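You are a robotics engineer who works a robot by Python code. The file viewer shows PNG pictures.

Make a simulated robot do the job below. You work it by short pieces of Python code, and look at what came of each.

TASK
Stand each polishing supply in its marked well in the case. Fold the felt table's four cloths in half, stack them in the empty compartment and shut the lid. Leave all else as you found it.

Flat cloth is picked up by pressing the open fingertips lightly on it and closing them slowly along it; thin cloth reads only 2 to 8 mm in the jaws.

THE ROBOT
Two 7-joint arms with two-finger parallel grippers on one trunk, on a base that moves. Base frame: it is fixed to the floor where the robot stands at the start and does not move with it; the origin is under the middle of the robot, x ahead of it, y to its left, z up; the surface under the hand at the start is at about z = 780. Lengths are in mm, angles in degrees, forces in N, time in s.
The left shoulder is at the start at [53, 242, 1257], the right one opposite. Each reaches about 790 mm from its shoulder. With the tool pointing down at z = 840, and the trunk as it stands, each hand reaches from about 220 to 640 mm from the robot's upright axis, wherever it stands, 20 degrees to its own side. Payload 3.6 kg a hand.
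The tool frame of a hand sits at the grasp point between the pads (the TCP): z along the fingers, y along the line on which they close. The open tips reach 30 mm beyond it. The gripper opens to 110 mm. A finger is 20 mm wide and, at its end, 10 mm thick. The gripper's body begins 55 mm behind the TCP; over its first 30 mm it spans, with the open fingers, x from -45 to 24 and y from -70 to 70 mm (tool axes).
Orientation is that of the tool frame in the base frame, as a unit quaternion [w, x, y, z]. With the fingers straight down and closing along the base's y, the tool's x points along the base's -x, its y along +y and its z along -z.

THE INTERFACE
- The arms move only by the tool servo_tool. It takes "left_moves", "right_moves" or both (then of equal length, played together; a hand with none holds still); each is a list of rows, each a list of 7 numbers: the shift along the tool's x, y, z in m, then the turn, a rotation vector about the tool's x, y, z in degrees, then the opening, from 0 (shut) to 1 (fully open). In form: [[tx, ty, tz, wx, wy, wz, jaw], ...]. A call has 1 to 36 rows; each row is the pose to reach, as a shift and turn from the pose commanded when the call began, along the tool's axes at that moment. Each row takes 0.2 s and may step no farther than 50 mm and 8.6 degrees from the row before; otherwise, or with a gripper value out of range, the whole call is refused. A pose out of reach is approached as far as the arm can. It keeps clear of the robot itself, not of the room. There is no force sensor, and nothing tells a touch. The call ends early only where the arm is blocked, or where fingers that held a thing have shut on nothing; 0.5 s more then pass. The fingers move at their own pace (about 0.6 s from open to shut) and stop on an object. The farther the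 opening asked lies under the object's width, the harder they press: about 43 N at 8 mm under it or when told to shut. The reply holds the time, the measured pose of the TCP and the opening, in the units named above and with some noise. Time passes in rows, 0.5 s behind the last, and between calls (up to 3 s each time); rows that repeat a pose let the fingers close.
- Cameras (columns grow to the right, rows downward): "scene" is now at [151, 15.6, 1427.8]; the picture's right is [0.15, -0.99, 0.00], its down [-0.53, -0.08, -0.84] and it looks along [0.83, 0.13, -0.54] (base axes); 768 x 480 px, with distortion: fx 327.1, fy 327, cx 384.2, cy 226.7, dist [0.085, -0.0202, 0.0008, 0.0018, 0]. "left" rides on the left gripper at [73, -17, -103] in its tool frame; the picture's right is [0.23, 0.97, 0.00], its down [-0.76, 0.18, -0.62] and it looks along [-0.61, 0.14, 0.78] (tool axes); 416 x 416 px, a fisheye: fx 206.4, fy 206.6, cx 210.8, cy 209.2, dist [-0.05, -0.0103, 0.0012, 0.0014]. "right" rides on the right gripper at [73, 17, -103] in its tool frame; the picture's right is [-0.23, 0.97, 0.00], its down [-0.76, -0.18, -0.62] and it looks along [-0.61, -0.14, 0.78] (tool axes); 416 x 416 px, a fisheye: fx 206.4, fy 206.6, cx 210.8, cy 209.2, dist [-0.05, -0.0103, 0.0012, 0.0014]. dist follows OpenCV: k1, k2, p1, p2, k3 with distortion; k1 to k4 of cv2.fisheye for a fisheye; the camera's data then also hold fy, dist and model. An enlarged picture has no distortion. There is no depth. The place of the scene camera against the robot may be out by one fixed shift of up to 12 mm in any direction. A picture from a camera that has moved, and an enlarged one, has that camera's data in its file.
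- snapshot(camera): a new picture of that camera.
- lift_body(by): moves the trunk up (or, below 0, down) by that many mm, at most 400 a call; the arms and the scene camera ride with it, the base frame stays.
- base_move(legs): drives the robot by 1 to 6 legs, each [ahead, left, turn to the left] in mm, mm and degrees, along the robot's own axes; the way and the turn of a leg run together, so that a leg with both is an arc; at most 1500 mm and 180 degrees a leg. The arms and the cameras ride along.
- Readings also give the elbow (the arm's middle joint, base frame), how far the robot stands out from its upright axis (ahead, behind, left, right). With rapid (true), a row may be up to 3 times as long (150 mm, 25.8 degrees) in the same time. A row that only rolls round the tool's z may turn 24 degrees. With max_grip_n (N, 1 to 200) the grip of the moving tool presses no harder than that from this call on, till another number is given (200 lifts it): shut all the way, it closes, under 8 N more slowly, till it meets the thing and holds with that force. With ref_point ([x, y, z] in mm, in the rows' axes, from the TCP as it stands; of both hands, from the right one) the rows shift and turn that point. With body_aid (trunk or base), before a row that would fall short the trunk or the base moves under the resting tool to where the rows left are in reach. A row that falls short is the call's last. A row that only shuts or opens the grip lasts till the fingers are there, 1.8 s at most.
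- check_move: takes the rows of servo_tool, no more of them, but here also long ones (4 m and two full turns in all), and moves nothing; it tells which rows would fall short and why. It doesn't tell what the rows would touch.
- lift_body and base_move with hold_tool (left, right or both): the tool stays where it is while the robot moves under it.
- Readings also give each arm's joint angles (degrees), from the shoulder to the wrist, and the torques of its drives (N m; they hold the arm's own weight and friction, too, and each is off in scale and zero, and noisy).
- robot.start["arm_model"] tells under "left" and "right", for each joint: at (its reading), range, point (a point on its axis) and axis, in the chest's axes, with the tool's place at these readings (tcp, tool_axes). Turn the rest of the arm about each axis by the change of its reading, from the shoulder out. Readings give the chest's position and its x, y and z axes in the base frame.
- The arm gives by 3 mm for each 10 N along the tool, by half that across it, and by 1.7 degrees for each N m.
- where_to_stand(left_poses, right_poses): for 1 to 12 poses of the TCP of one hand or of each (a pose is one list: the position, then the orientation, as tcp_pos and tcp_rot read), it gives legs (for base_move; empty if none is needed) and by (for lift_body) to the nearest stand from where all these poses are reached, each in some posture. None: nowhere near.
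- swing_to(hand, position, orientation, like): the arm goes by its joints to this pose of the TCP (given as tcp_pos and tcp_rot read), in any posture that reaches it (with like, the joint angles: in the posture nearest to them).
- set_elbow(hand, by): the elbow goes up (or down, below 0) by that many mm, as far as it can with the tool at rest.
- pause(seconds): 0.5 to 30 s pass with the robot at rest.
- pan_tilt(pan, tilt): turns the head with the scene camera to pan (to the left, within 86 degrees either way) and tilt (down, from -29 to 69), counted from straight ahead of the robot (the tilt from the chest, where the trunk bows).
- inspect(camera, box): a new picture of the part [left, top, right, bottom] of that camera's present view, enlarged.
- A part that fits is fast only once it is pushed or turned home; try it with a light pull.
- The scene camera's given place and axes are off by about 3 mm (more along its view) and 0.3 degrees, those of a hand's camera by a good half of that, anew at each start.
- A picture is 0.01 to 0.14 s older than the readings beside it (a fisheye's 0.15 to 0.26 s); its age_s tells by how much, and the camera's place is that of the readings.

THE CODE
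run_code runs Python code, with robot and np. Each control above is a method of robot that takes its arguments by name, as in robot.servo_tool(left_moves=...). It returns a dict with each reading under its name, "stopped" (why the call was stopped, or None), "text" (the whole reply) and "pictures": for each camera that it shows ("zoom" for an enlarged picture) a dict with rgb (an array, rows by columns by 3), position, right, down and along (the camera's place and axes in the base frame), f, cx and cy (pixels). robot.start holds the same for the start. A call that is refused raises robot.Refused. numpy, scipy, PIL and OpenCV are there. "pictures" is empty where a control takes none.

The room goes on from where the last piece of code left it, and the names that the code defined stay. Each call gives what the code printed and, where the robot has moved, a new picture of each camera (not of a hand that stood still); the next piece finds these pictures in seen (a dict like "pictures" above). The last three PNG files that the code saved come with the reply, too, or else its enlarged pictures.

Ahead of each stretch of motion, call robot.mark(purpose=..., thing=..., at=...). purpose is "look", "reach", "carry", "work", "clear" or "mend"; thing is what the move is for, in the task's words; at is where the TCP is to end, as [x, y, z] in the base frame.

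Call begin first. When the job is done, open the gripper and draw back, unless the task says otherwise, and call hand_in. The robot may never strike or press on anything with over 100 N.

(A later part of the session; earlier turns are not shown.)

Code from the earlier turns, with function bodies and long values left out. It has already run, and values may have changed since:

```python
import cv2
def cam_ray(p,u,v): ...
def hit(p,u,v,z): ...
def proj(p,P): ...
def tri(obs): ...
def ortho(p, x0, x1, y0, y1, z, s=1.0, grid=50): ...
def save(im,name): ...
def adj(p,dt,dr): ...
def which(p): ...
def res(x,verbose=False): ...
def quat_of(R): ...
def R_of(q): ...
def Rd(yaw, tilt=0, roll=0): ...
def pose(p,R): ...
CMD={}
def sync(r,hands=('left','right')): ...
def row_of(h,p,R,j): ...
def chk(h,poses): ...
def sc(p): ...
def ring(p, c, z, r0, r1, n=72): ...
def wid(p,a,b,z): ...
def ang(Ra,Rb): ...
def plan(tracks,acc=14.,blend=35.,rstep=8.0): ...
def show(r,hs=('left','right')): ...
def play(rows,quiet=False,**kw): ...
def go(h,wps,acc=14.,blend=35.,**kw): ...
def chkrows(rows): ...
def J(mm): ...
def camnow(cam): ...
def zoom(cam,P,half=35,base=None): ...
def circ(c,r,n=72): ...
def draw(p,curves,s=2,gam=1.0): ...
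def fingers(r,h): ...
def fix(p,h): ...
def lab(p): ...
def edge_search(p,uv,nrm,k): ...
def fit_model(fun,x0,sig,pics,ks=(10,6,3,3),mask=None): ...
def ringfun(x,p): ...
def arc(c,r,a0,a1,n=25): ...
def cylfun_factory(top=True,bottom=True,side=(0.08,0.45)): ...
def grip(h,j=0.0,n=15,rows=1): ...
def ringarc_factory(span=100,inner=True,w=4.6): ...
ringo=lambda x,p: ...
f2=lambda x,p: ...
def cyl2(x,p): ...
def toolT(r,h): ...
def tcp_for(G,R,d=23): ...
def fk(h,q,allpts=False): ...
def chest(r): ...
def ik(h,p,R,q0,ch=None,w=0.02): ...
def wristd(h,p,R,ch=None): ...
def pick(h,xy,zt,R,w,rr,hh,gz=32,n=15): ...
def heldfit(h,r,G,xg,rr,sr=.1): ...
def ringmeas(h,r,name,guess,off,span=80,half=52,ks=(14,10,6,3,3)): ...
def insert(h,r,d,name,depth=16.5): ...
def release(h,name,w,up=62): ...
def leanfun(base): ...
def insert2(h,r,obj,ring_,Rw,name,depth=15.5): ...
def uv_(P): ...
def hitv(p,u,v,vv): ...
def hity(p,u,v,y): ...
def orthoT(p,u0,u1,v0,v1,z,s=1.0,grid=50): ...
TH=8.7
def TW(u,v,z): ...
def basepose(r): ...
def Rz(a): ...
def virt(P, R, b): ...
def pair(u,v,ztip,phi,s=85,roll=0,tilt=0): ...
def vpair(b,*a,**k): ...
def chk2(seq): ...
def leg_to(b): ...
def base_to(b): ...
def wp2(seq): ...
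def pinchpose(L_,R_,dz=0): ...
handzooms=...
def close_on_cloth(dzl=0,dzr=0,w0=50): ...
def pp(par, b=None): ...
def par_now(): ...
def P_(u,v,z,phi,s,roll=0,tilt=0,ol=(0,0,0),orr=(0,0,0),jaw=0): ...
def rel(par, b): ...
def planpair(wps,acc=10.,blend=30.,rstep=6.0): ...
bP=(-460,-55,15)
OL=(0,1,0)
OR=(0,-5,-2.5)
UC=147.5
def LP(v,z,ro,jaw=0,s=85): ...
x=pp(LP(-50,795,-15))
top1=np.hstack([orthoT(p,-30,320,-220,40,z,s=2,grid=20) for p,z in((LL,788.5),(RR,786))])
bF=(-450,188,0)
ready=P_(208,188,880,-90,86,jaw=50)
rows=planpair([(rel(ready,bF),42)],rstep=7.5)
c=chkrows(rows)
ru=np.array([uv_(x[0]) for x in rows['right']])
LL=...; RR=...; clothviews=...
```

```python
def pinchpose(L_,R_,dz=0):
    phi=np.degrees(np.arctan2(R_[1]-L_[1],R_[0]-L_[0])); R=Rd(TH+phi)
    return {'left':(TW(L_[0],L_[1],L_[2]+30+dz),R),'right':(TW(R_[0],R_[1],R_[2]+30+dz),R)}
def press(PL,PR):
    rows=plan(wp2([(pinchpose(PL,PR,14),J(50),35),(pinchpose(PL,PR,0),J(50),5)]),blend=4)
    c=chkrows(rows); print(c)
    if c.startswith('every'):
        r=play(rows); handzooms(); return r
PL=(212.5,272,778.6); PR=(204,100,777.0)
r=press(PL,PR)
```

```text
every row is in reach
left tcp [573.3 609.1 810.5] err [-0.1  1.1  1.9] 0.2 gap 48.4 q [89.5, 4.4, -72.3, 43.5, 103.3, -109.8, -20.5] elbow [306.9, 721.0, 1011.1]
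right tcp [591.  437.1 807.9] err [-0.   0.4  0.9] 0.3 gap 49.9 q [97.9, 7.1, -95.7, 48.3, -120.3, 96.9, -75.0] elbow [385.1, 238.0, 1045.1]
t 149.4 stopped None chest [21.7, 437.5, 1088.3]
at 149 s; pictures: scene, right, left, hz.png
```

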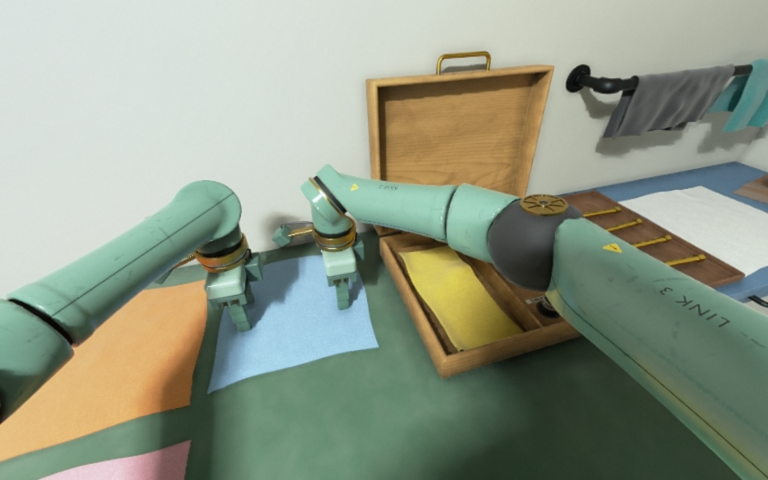

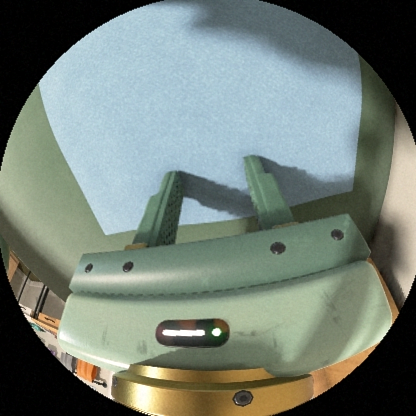

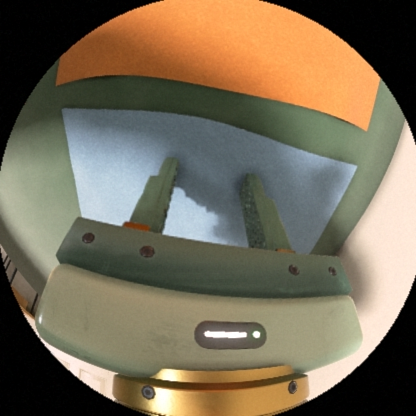

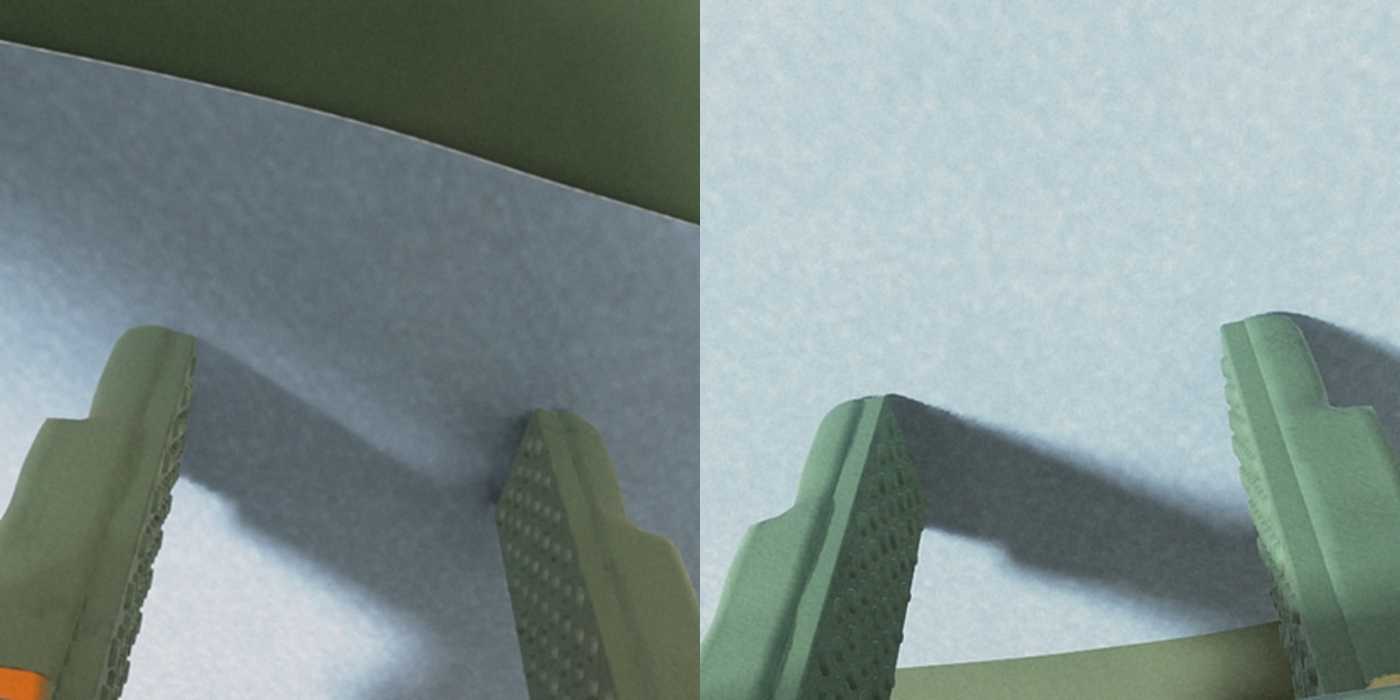

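```python
robot.mark(purpose='work',thing='blue cloth',at=[float(a) for a in CMD['left'][0]+[0,0,170]])
r=close_on_cloth(-0.3,-2.2)
handzooms()
```

```text
left tcp [573.6 609.2 810.5] err [0.2 1.2 2.2] 0.3 gap 2.3 q [89.4, 4.6, -72.1, 43.8, 103.0, -109.4, -20.6] elbow [306.0, 722.0, 1011.0]
right tcp [590.9 437.6 807.6] err [-0.1  0.9  2.8] 0.2 gap 2.3 q [97.8, 6.9, -95.7, 48.0, -120.1, 96.8, -75.3] elbow [385.0, 239.1, 1044.1]
t 154.2 stopped None chest [21.4, 437.6, 1088.1]
at 154 s; pictures: scene, right, left, hz.png
```

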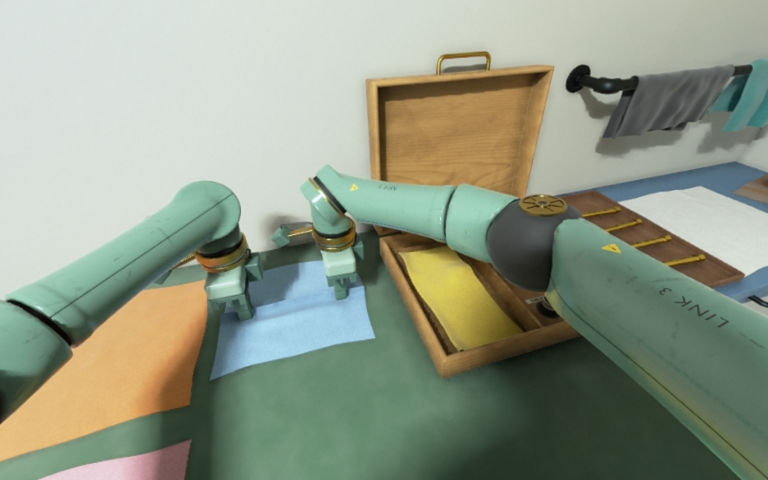

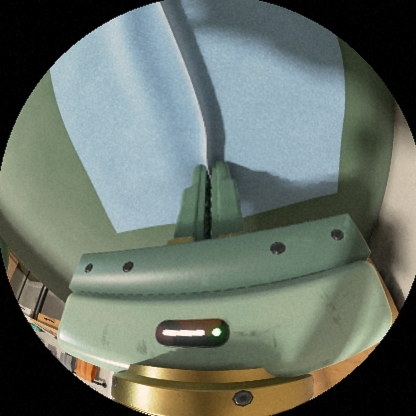

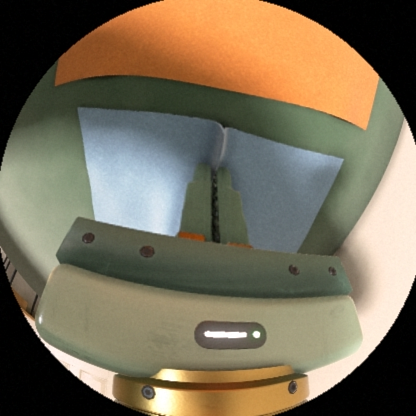

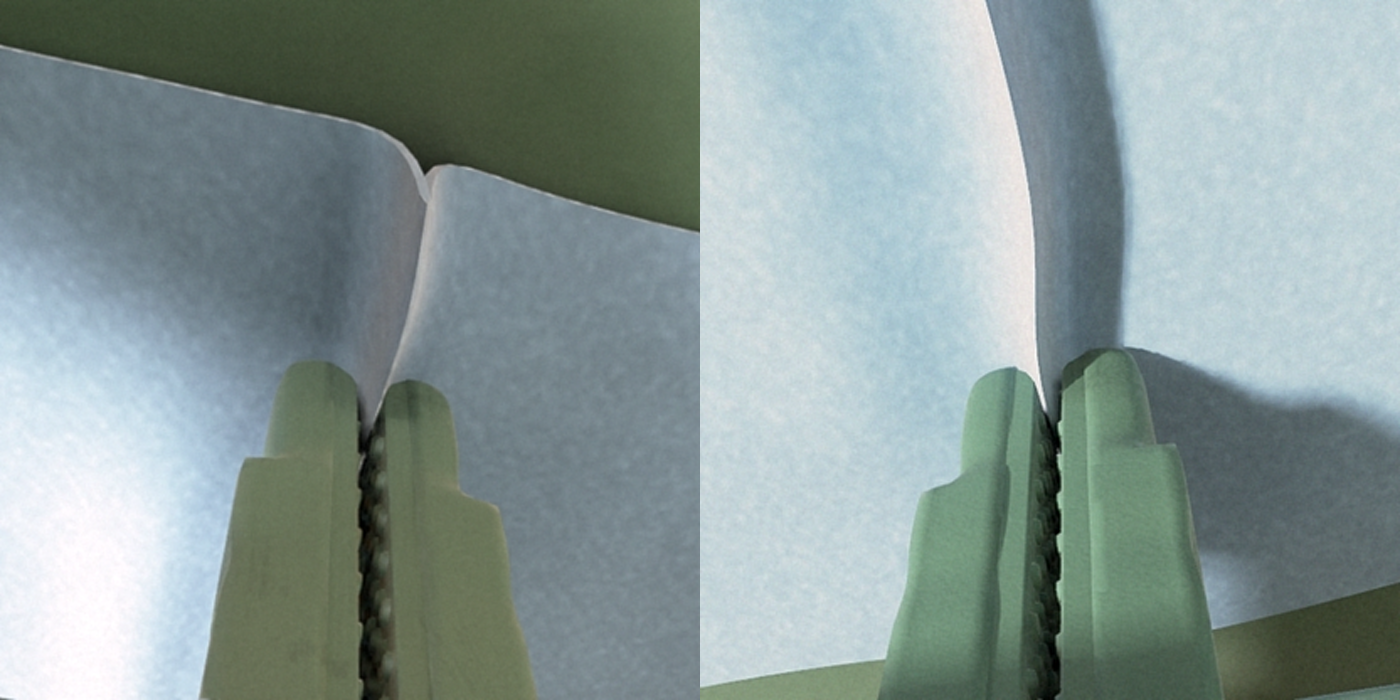

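```python
def lift_and_carry(name,back=0):
    p0=par_now(); p1=p0.copy(); p1[2]=940; p1[0]-=back; p1[7:13]=[0,0,1.2,0,0,-1.2]; p1[13]=0
    carry=P_(UC,-118,965,0,84.5,roll=-12,tilt=4,ol=OL,orr=OR)
    rows=planpair([(p1,28),(rel(carry,bP),38)],acc=8,blend=45)
    c=chkrows(rows); print(c,len(rows['left']))
    if not c.startswith('every'): return None
    r=play(rows)
    if r['stopped'] or min(r['left_finger_gap'],r['right_finger_gap'])<1.0: return r
    robot.mark(purpose='carry',thing=name,at=[float(a) for a in TW(62,-50,826)])
    r=base_to(bP); print(par_now().round(1))
    L_=fix(camnow('left'),'left'); R_=fix(camnow('right'),'right')
    save(np.hstack([orthoT(p,-30,320,-220,40,z,s=2,grid=20) for p,z in((L_,824.5),(R_,821.5))]),'top.png')
    save(sc(zoom('scene',TW(60,-115,880),70))['rgb'],'e1.png')
    return r
r=lift_and_carry('blue cloth',back=12)
```

```text
every row is in reach 23
left tcp [445.9 312.3 993.9] err [ 2.1  0.9 -0.4] 0.5 gap 2.3 q [117.5, -16.3, -87.9, 59.7, 134.0, -99.2, 92.9] elbow [302.0, 608.0, 1149.9]
right tcp [609.6 285.9 991.9] err [-1.5 -0.4  0.1] 0.5 gap 2.0 q [125.5, 22.1, -113.1, 60.4, -114.7, 115.3, -170.0] elbow [371.0, 152.1, 1179.0]
t 159.4 stopped None chest [22.4, 437.6, 1087.6]
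leg [ -43.  -241.    15.2] -> [-458.8  -57.9] 14.9 stopped None t 161.7 chest [42.1, 218.1, 1087.9]
[ 148.2 -120.4  963.4    0.3   82.7  -11.8    4.1   -0.     4.1    1.2    0.    -4.1   -1.2    0. ]
at 162 s; pictures: scene, right, left, top.png, e1.png
```

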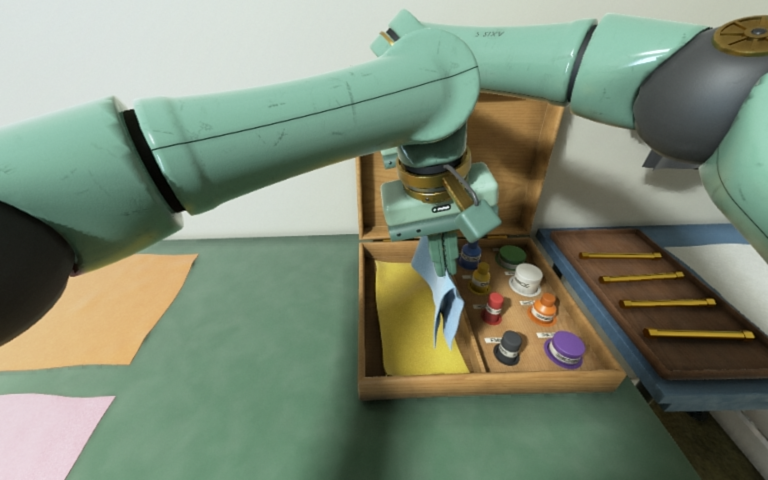

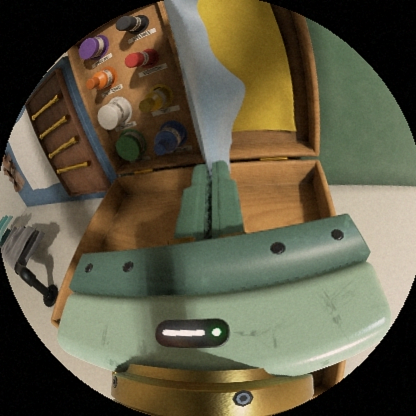

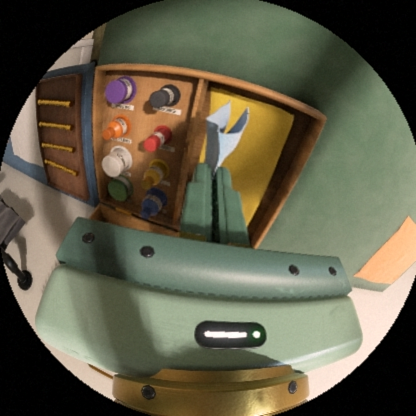

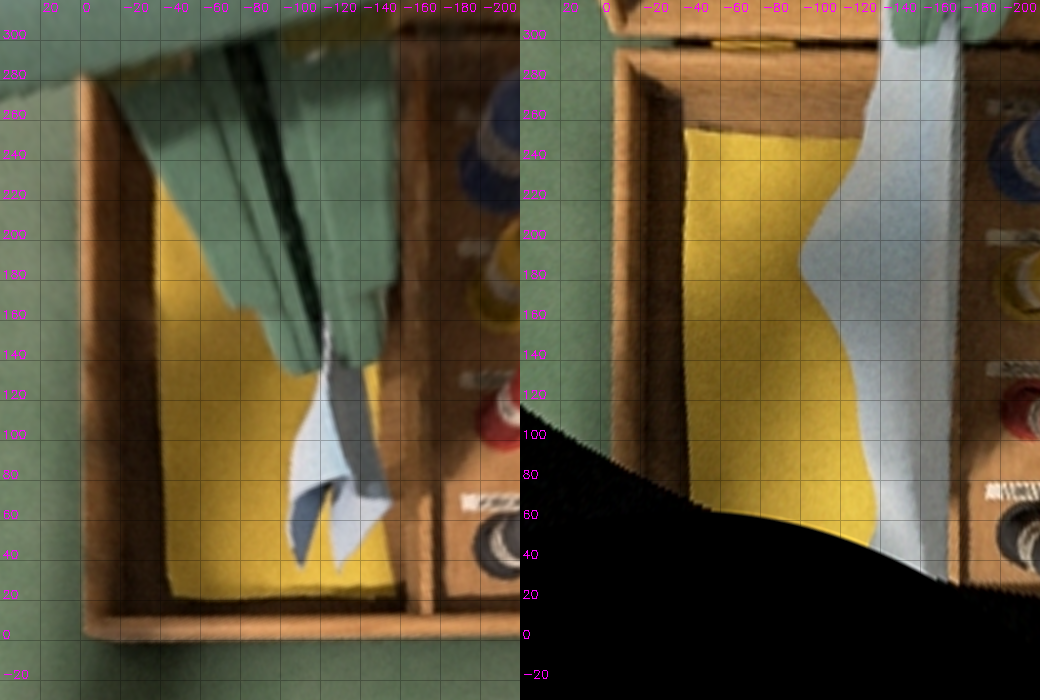

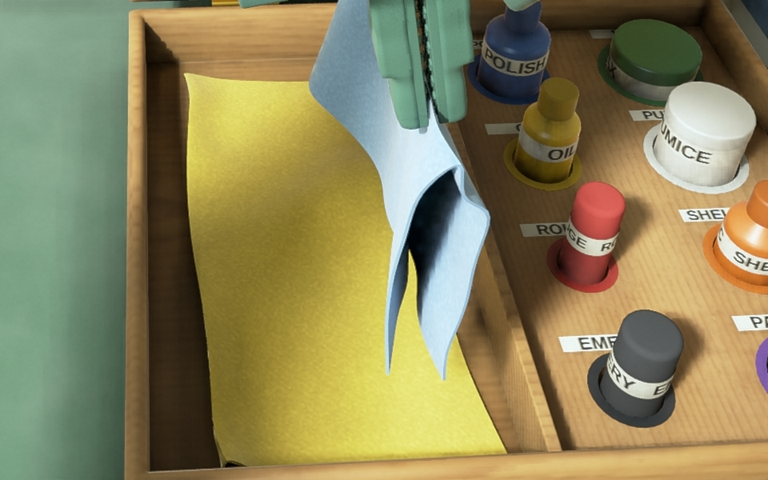

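```python
def lay1(dz):
    rows=planpair([(LP(-158,930+dz,-18,s=84),25),(LP(-166,900+dz,-18,s=84),14),(LP(-138,880+dz,-18,s=84),12),(LP(-112,856+dz,-17,s=84),14)],acc=6,blend=10)
    c=chkrows(rows); print(c,len(rows['left']))
    if c.startswith('every'):
        r=play(rows)
        a=sc(zoom('scene',TW(100,-110,810),60))['rgb']
        b=robot.inspect(camera='right',box=[130,10,310,190])['pictures']['zoom']['rgb']
        c_=robot.inspect(camera='left',box=[150,70,280,200])['pictures']['zoom']['rgb']
        save(np.hstack([a[:,100:668],cv2.resize(b,(480,480)),cv2.resize(c_,(480,480))]),'e1.png'); return r
r=lay1(3)
```

```text
every row is in reach 13
left tcp [481.5 216.2 887.5] err [ 0.8  1.  -0.1] 0.3 gap 2.3 q [104.2, -10.5, -92.3, 68.9, 118.3, -84.0, 88.9] elbow [272.1, 490.0, 1080.0]
right tcp [646.1 234.1 884.7] err [-1.5 -0.6 -0.4] 0.7 gap 2.0 q [114.6, 18.8, -115.0, 60.0, -117.8, 106.9, -161.1] elbow [461.9, 56.0, 1124.1]
t 166.6 stopped None chest [42.1, 218.3, 1087.8]
at 167 s; pictures: scene, right, left, e1.png
```

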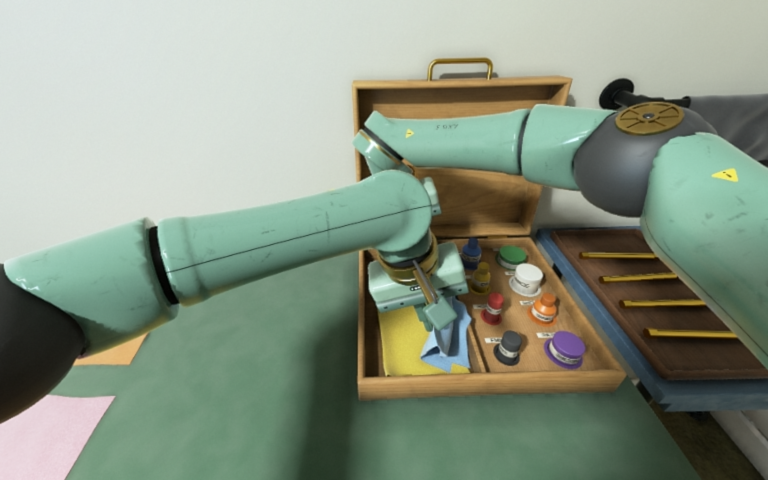

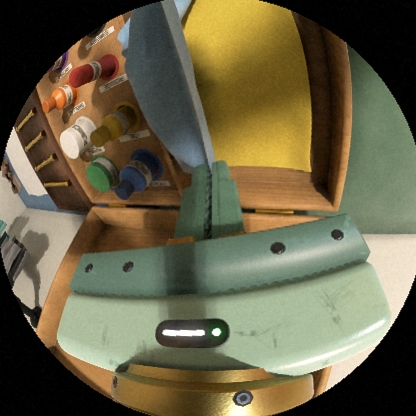

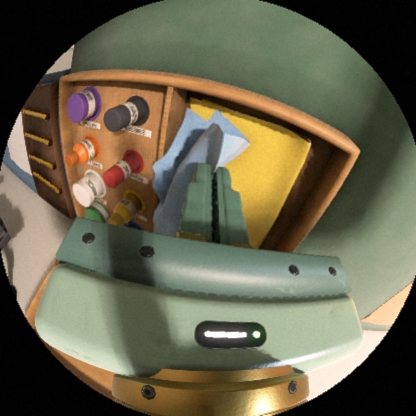

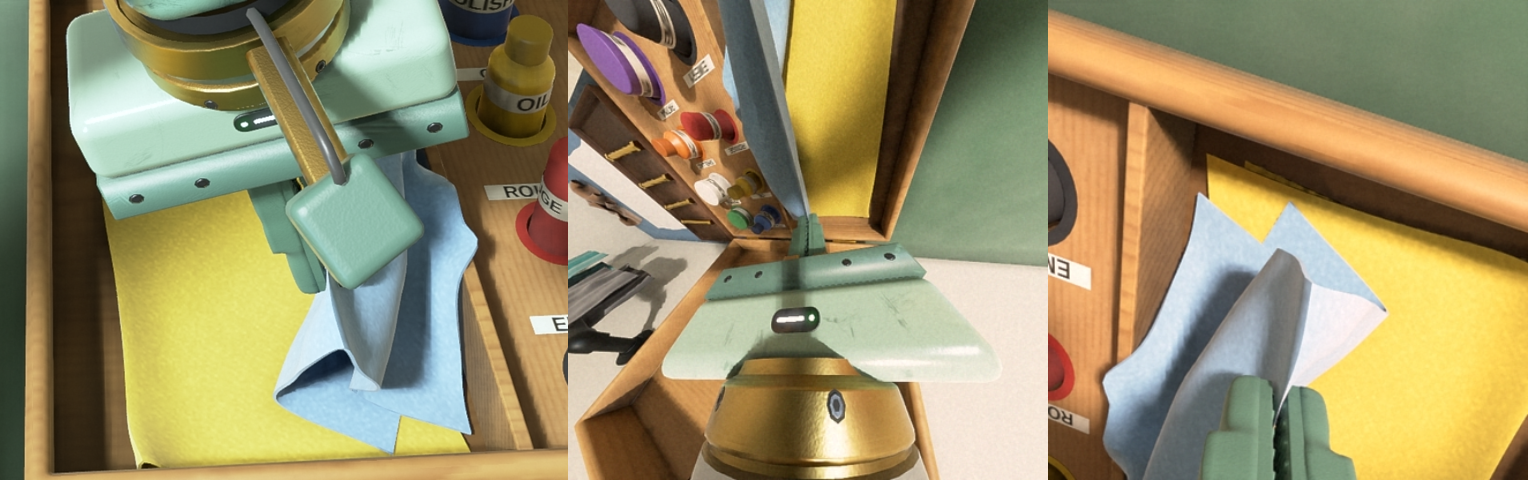

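```python
def laypath(dz,first=()):
    return list(first)+[(LP(-194,952,-19,s=84),25),(LP(-194,926,-19,s=84),12),(LP(-150,884,-18,s=84),14),(LP(-104,843+dz,-17,s=84),14)]
rows=planpair(laypath(3,[(LP(-150,945,-18,s=84),22)]),acc=6,blend=10)
c=chkrows(rows); print(c,len(rows['left']))
def layviews():
    a=sc(zoom('scene',TW(100,-110,810),60))['rgb']
    b=camnow('right')['rgb'][0:230,60:290]
    c_=robot.inspect(camera='left',box=[140,70,280,210])['pictures']['zoom']['rgb']
    save(np.hstack([a[:,100:668],cv2.resize(b,(480,480),interpolation=cv2.INTER_CUBIC),cv2.resize(c_,(480,480))]),'e1.png')
if c.startswith('every'):
    robot.mark(purpose='mend',thing='blue cloth',at=[float(a) for a in TW(63,-104,875)])
    r=play(rows); layviews()
```

```text
left hand would fall short: row 8, 9, 10, 11 (row 8: joint 2 at its end (1 is at the shoulder); short by 10.0 mm and 0.0 degrees; another posture of the arm reaches the last pose; with body_aid the robot looks for a place from which the rows are in reach) 20
at 167 s; pictures: scene
```

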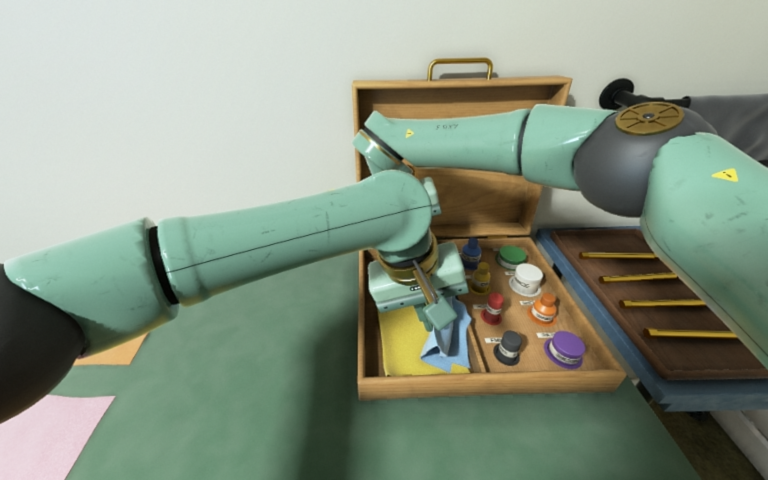

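```python
def laypath(dz,first=(),ro=-29):
    return list(first)+[(LP(-194,950,ro,s=84),25),(LP(-194,926,ro,s=84),12),(LP(-150,884,-24,s=84),14),(LP(-104,843+dz,-19,s=84),14)]
rows=planpair(laypath(3,[(LP(-150,943,-23,s=84),22)]),acc=6,blend=10)
c=chkrows(rows); print(c,len(rows['left']))
if c.startswith('every'):
    robot.mark(purpose='mend',thing='blue cloth',at=[float(a) for a in TW(63,-104,875)])
    r=play(rows); layviews()
```

```text
every row is in reach 19
left tcp [480.  225.2 874.5] err [0.7 1.1 0.2] 0.6 gap 2.3 q [102.4, -7.6, -92.8, 71.8, 116.1, -80.1, 87.3] elbow [270.0, 505.8, 1069.1]
right tcp [644.7 243.6 871.9] err [-1.6  0.   0.1] 0.8 gap 2.0 q [113.7, 15.5, -117.4, 57.0, -116.7, 106.3, -161.1] elbow [460.1, 74.0, 1118.1]
t 170.9 stopped None chest [42.2, 218.8, 1086.9]
at 171 s; pictures: scene, right, left, e1.png
```

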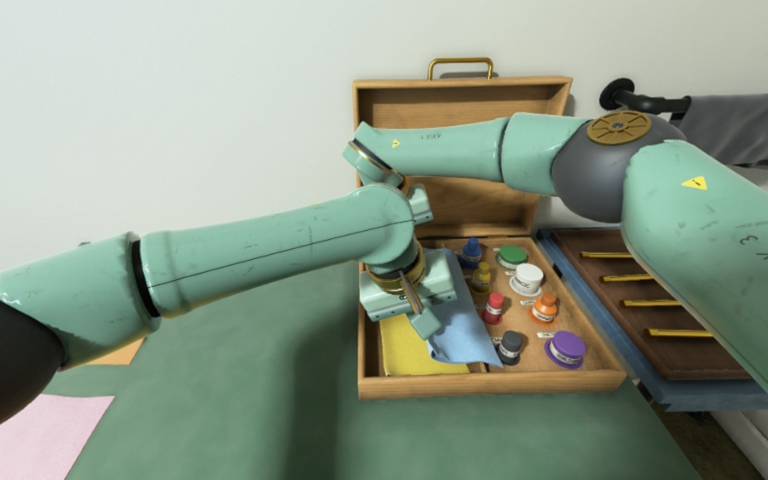

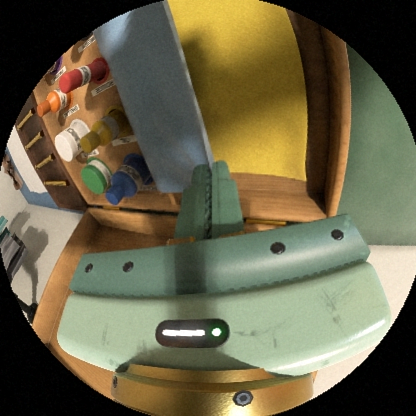

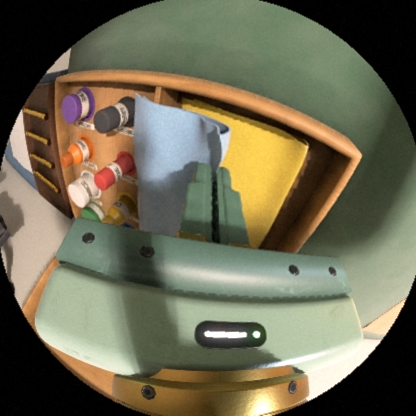

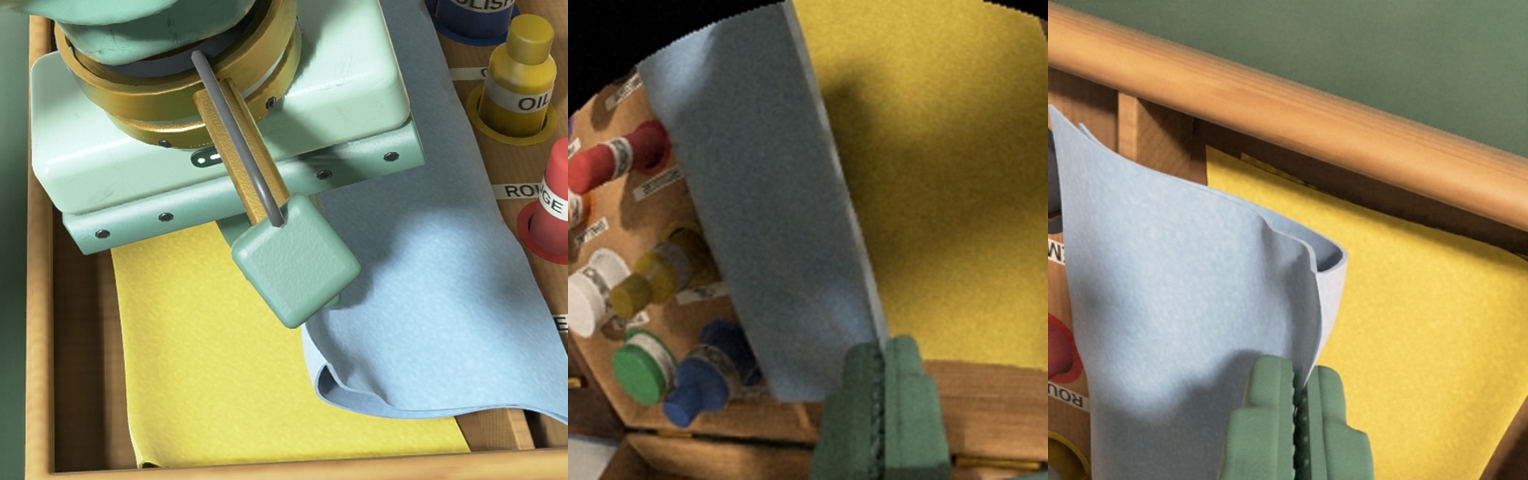

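```python
robot.mark(purpose='carry',thing='blue cloth',at=[float(a) for a in TW(63,-47,828)])
rows=planpair([(LP(-62,814,-15,s=84),14),(LP(-47,799,-13,s=84),10)],acc=6,blend=8)
c=chkrows(rows); print(c,len(rows['left']))
if c.startswith('every'):
    r=play(rows)
    save(sc(zoom('scene',TW(120,-90,810),70))['rgb'],'e1.png')
```

```text
every row is in reach 8
left tcp [472.  278.3 828.7] err [0.9 0.8 0.5] 0.4 gap 2.3 q [100.1, -2.2, -97.1, 75.7, 112.7, -81.2, 86.7] elbow [261.9, 533.9, 1055.0]
right tcp [637.  296.2 825.3] err [-1.1 -0.8 -0.4] 0.6 gap 2.0 q [106.0, 8.6, -113.2, 46.8, -114.8, 99.6, -158.6] elbow [450.9, 111.9, 1079.0]
t 172.9 stopped None chest [42.2, 218.7, 1086.9]
at 173 s; pictures: scene, right, left, e1.png
```

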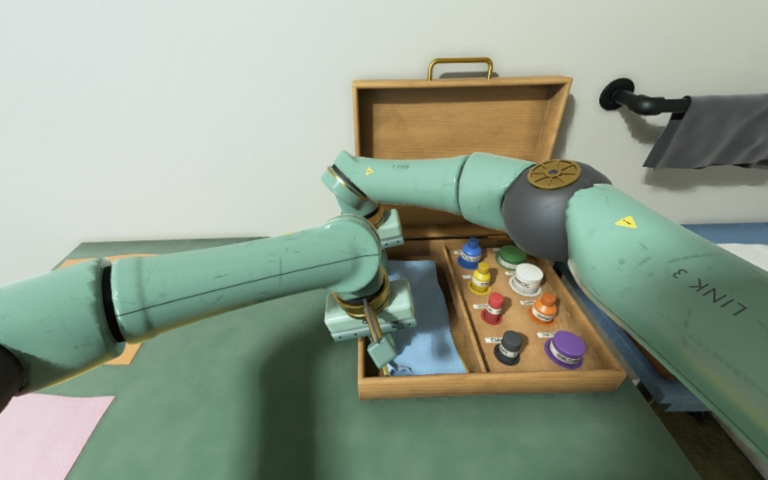

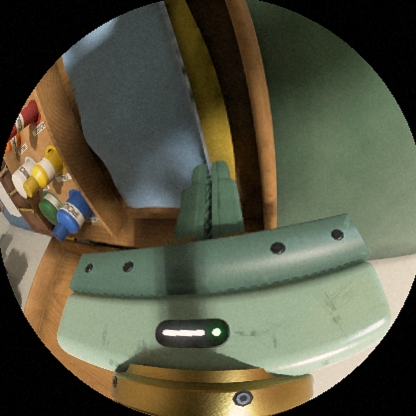

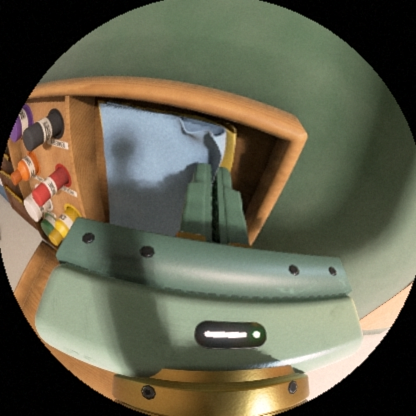

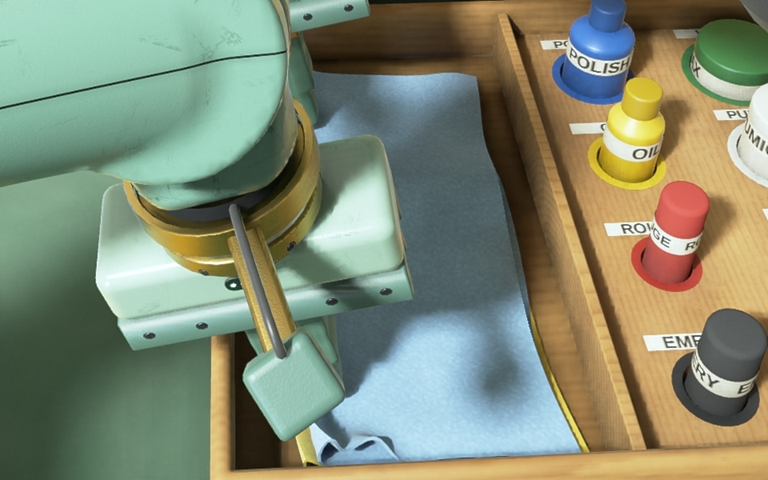

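```python
def letgo(name,v,z,ro):
    robot.mark(purpose='clear',thing=name,at=[float(a) for a in TW(62,-20,900)])
    r=play({h:[(CMD[h][0],CMD[h][1],J(15))] for h in('left','right')},quiet=True)
    rows=planpair([(LP(v+11,z+20,ro,15),10),(LP(-22,872,-12,22),25)],acc=6,blend=8)
    c=chkrows(rows); print(c,len(rows['left']))
    if c.startswith('every'):
        r=play(rows)
        save(sc(zoom('scene',TW(130,-90,800),75))['rgb'],'e1.png')
        L_=fix(camnow('left'),'left'); R_=fix(camnow('right'),'right')
        save(np.hstack([orthoT(p,-30,320,-220,40,zz,s=2,grid=20) for p,zz in((L_,z-7),(R_,z-9.5))]),'top.png')
    return r
r=letgo('blue cloth',-47,799,-13)
```

```text
every row is in reach 8
left tcp [466.3 302.7 901.4] err [-0.1  1.2  0.1] 0.3 gap 21.1 q [108.3, 2.1, -93.9, 80.3, 122.4, -88.4, 89.4] elbow [255.0, 556.9, 1100.9]
right tcp [634.7 322.1 899.3] err [-0.7  0.8  0.5] 0.1 gap 20.7 q [113.2, 5.1, -113.2, 43.4, -112.3, 106.5, -163.7] elbow [442.1, 128.0, 1117.9]
t 176.3 stopped None chest [42.2, 218.8, 1086.9]
at 176 s; pictures: scene, right, left, e1.png, top.png
```

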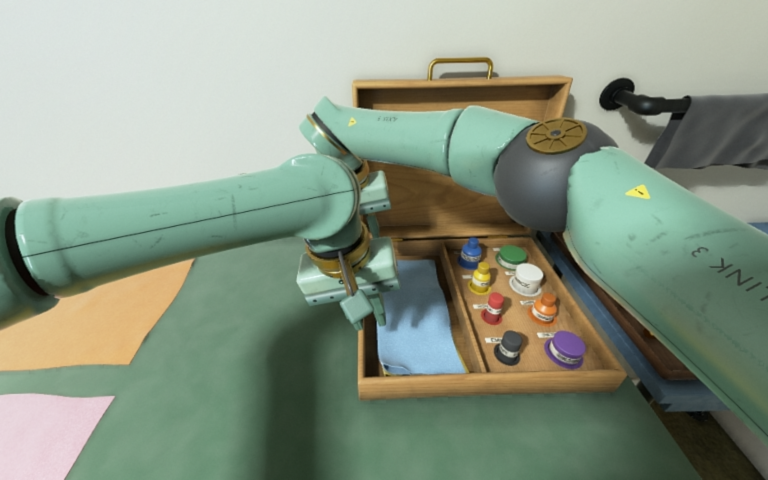

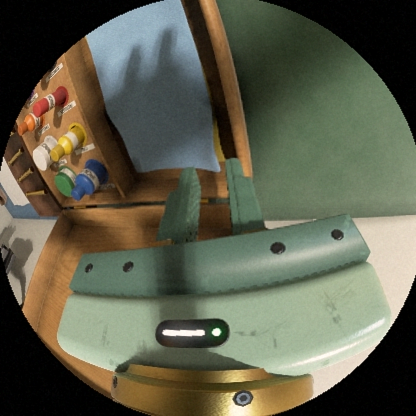

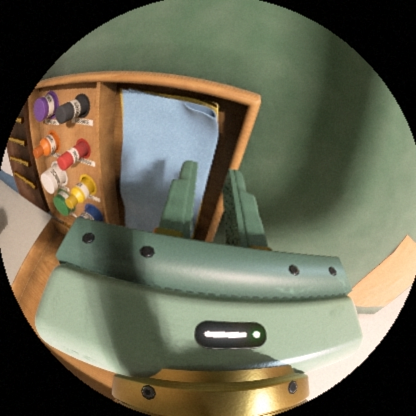

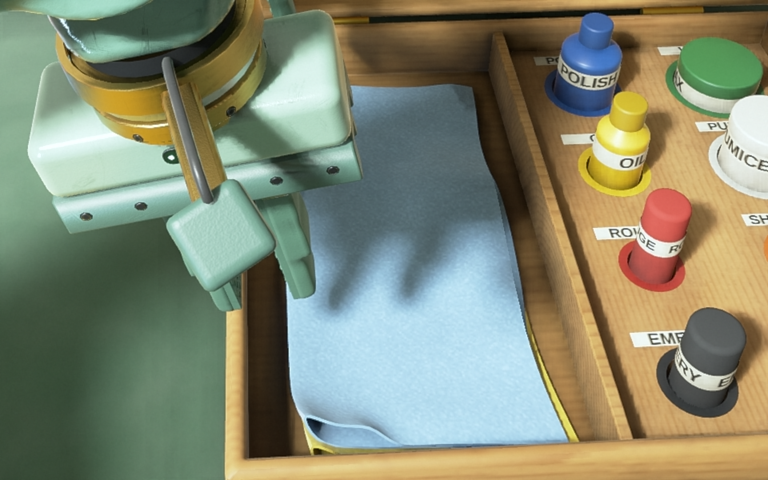

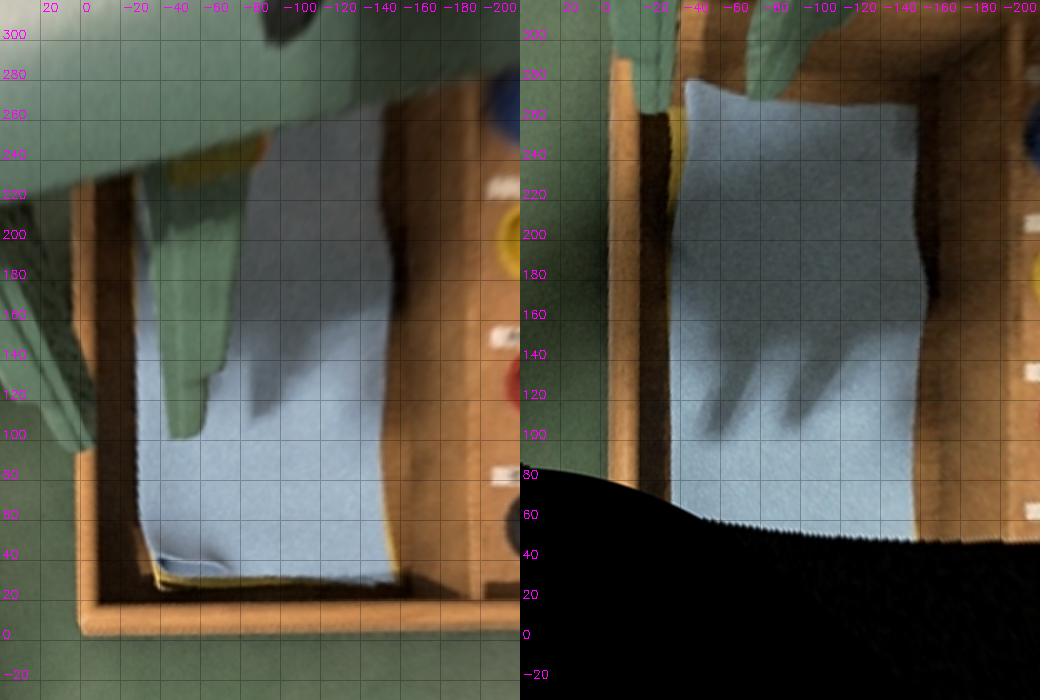

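```python
bN2=(-490,466,0)
ready=P_(-83,466,885,-90,86,jaw=50)
rows=planpair([(rel(ready,bN2),42)],rstep=7.5)
c=chkrows(rows); print(c,len(rows['left']))
robot.mark(purpose='reach',thing='pink cloth',at=[float(a) for a in TW(-83,552,812)])
if c.startswith('every'):
    r=play(rows)
    r=base_to(bN2)
    SS,LL,RR=clothviews(-80,470)
```

```text
every row is in reach 14
left tcp [297.5 422.  915.4] err [-0.7 -0.   0.4] 0.2 gap 51.1 q [108.3, 30.0, -89.3, 123.5, 129.6, -110.3, 39.1] elbow [169.9, 680.8, 1101.8]
right tcp [366.2 264.2 915.4] err [-0.9 -0.2  0.4] 0.2 gap 51.1 q [105.0, 30.8, -85.9, 123.8, -124.9, 114.5, -34.7] elbow [469.1, -4.9, 1087.1]
t 179.6 stopped None chest [41.9, 218.6, 1087.5]
leg [ 37.2 525.1 -14.9] -> [-489.8  473.9] -0.1 stopped None t 183.0 chest [-61.7, 712.0, 1087.6]
at 183 s; pictures: scene, right, left, top.png
```

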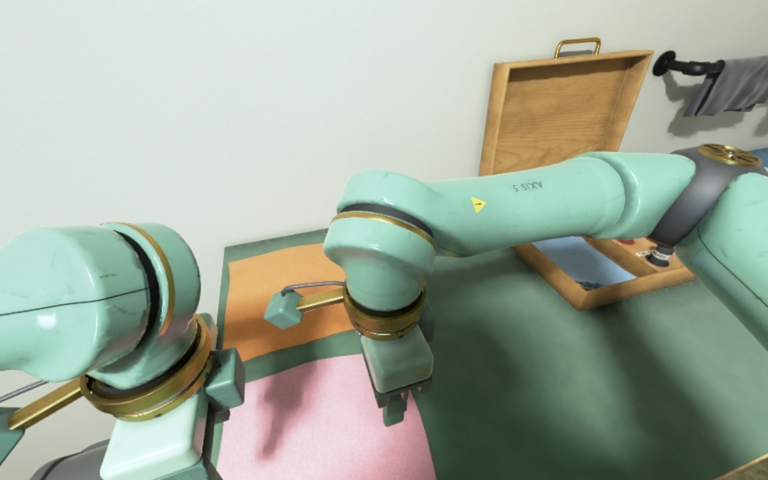

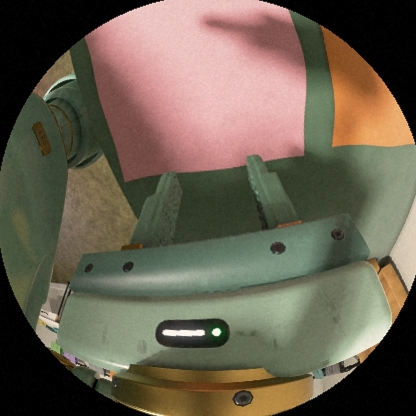

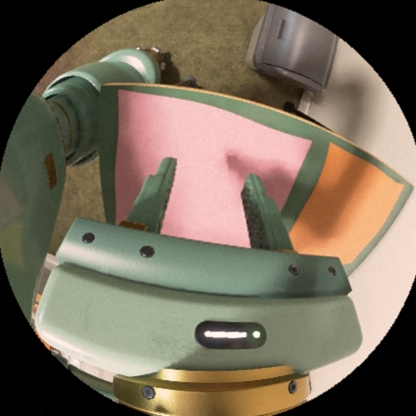

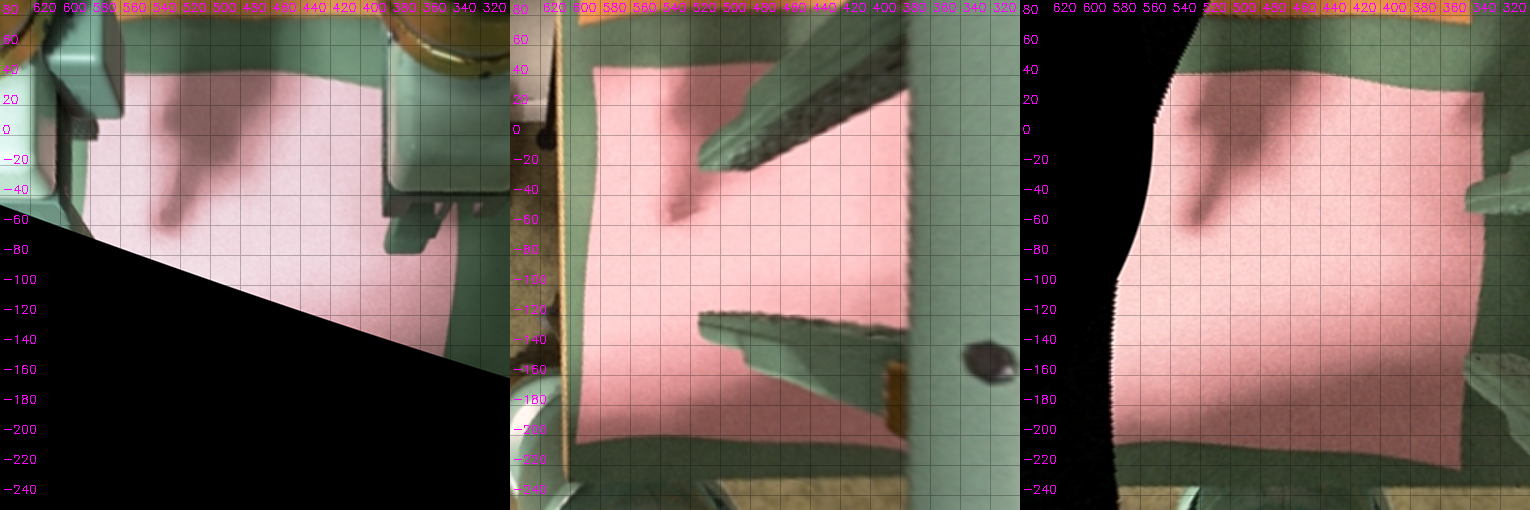

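```python
PL=(-78,547.5,778.3); PR=(-93,376,776.2)
r=press(PL,PR)
```

```text
every row is in reach
left tcp [244.3 835.6 810.6] err [-0.3 -0.8  2.3] 0.2 gap 48.4 q [92.4, 28.6, -93.3, 119.5, 109.6, -105.8, 30.2] elbow [180.9, 1116.9, 1021.0]
right tcp [254.5 664.6 808.8] err [-1.2 -0.   2.6] 0.4 gap 48.4 q [92.5, 31.8, -94.5, 123.7, -137.3, 105.0, -25.5] elbow [283.9, 378.0, 1023.0]
t 185.2 stopped None chest [-62.7, 711.4, 1087.7]
at 185 s; pictures: scene, right, left, hz.png
```

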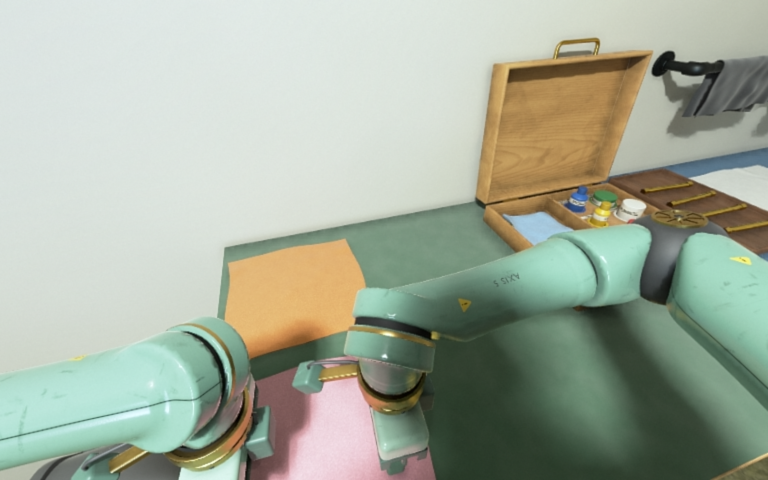

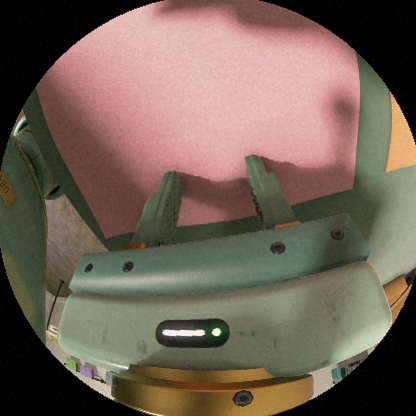

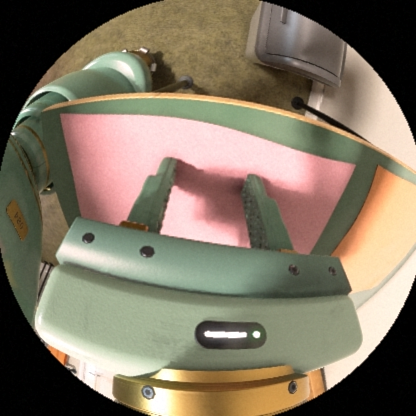

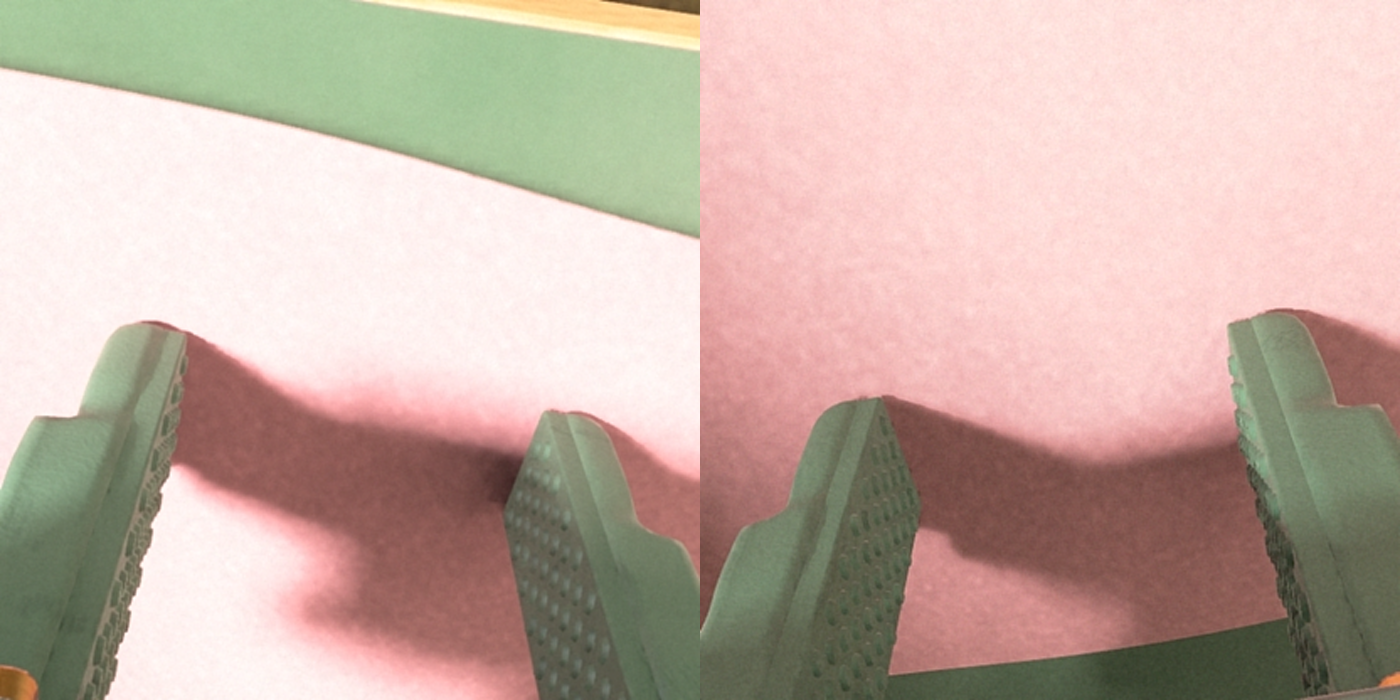

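```python
robot.mark(purpose='work',thing='pink cloth',at=[float(a) for a in CMD['left'][0]+[0,0,170]])
r=close_on_cloth(0,0)
a=camnow('left')['rgb']; b=camnow('right')['rgb']; PINK=np.hstack([a,b])
bP=(-460,-62,15)
if 1.5<r['left_finger_gap']<6 and 1.5<r['right_finger_gap']<6:
    r=lift_and_carry('pink cloth')
save(PINK,'pinch.png')
```

```text
left tcp [244.4 835.3 810.6] err [-0.2 -1.1  2.3] 0.5 gap 2.3 q [91.5, 28.5, -92.6, 119.5, 109.4, -106.9, 30.5] elbow [180.1, 1117.0, 1017.9]
right tcp [255.3 664.8 808.6] err [-0.4  0.2  2.4] 0.2 gap 2.3 q [92.5, 31.7, -94.6, 123.6, -137.3, 104.8, -25.6] elbow [283.9, 378.0, 1023.0]
t 190.1 stopped None chest [-62.7, 711.4, 1088.2]
every row is in reach 23
left tcp [362.1 594.1 995. ] err [ 1.3 -0.8  0.7] 0.4 gap 2.3 q [123.7, -14.9, -97.1, 61.6, 141.4, -91.1, 87.4] elbow [212.1, 888.0, 1177.0]
right tcp [527.4 569.3 991.6] err [-0.7 -0.8 -0.2] 0.5 gap 2.0 q [125.2, 20.4, -113.4, 58.9, -113.9, 114.6, -170.0] elbow [288.0, 434.9, 1180.0]
t 195.2 stopped None chest [-62.1, 711.4, 1088.4]
leg [ -40.  -536.8   15.1] -> [-462.8  -61.9] 14.9 stopped None t 198.6 chest [41.0, 209.9, 1088.2]
[ 146.2 -118.7  964.5    0.2   83.5  -11.7    4.1   -0.     3.4    1.8    0.    -3.4   -1.8    0. ]
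at 199 s; pictures: scene, right, left, top.png, e1.png, pinch.png
```

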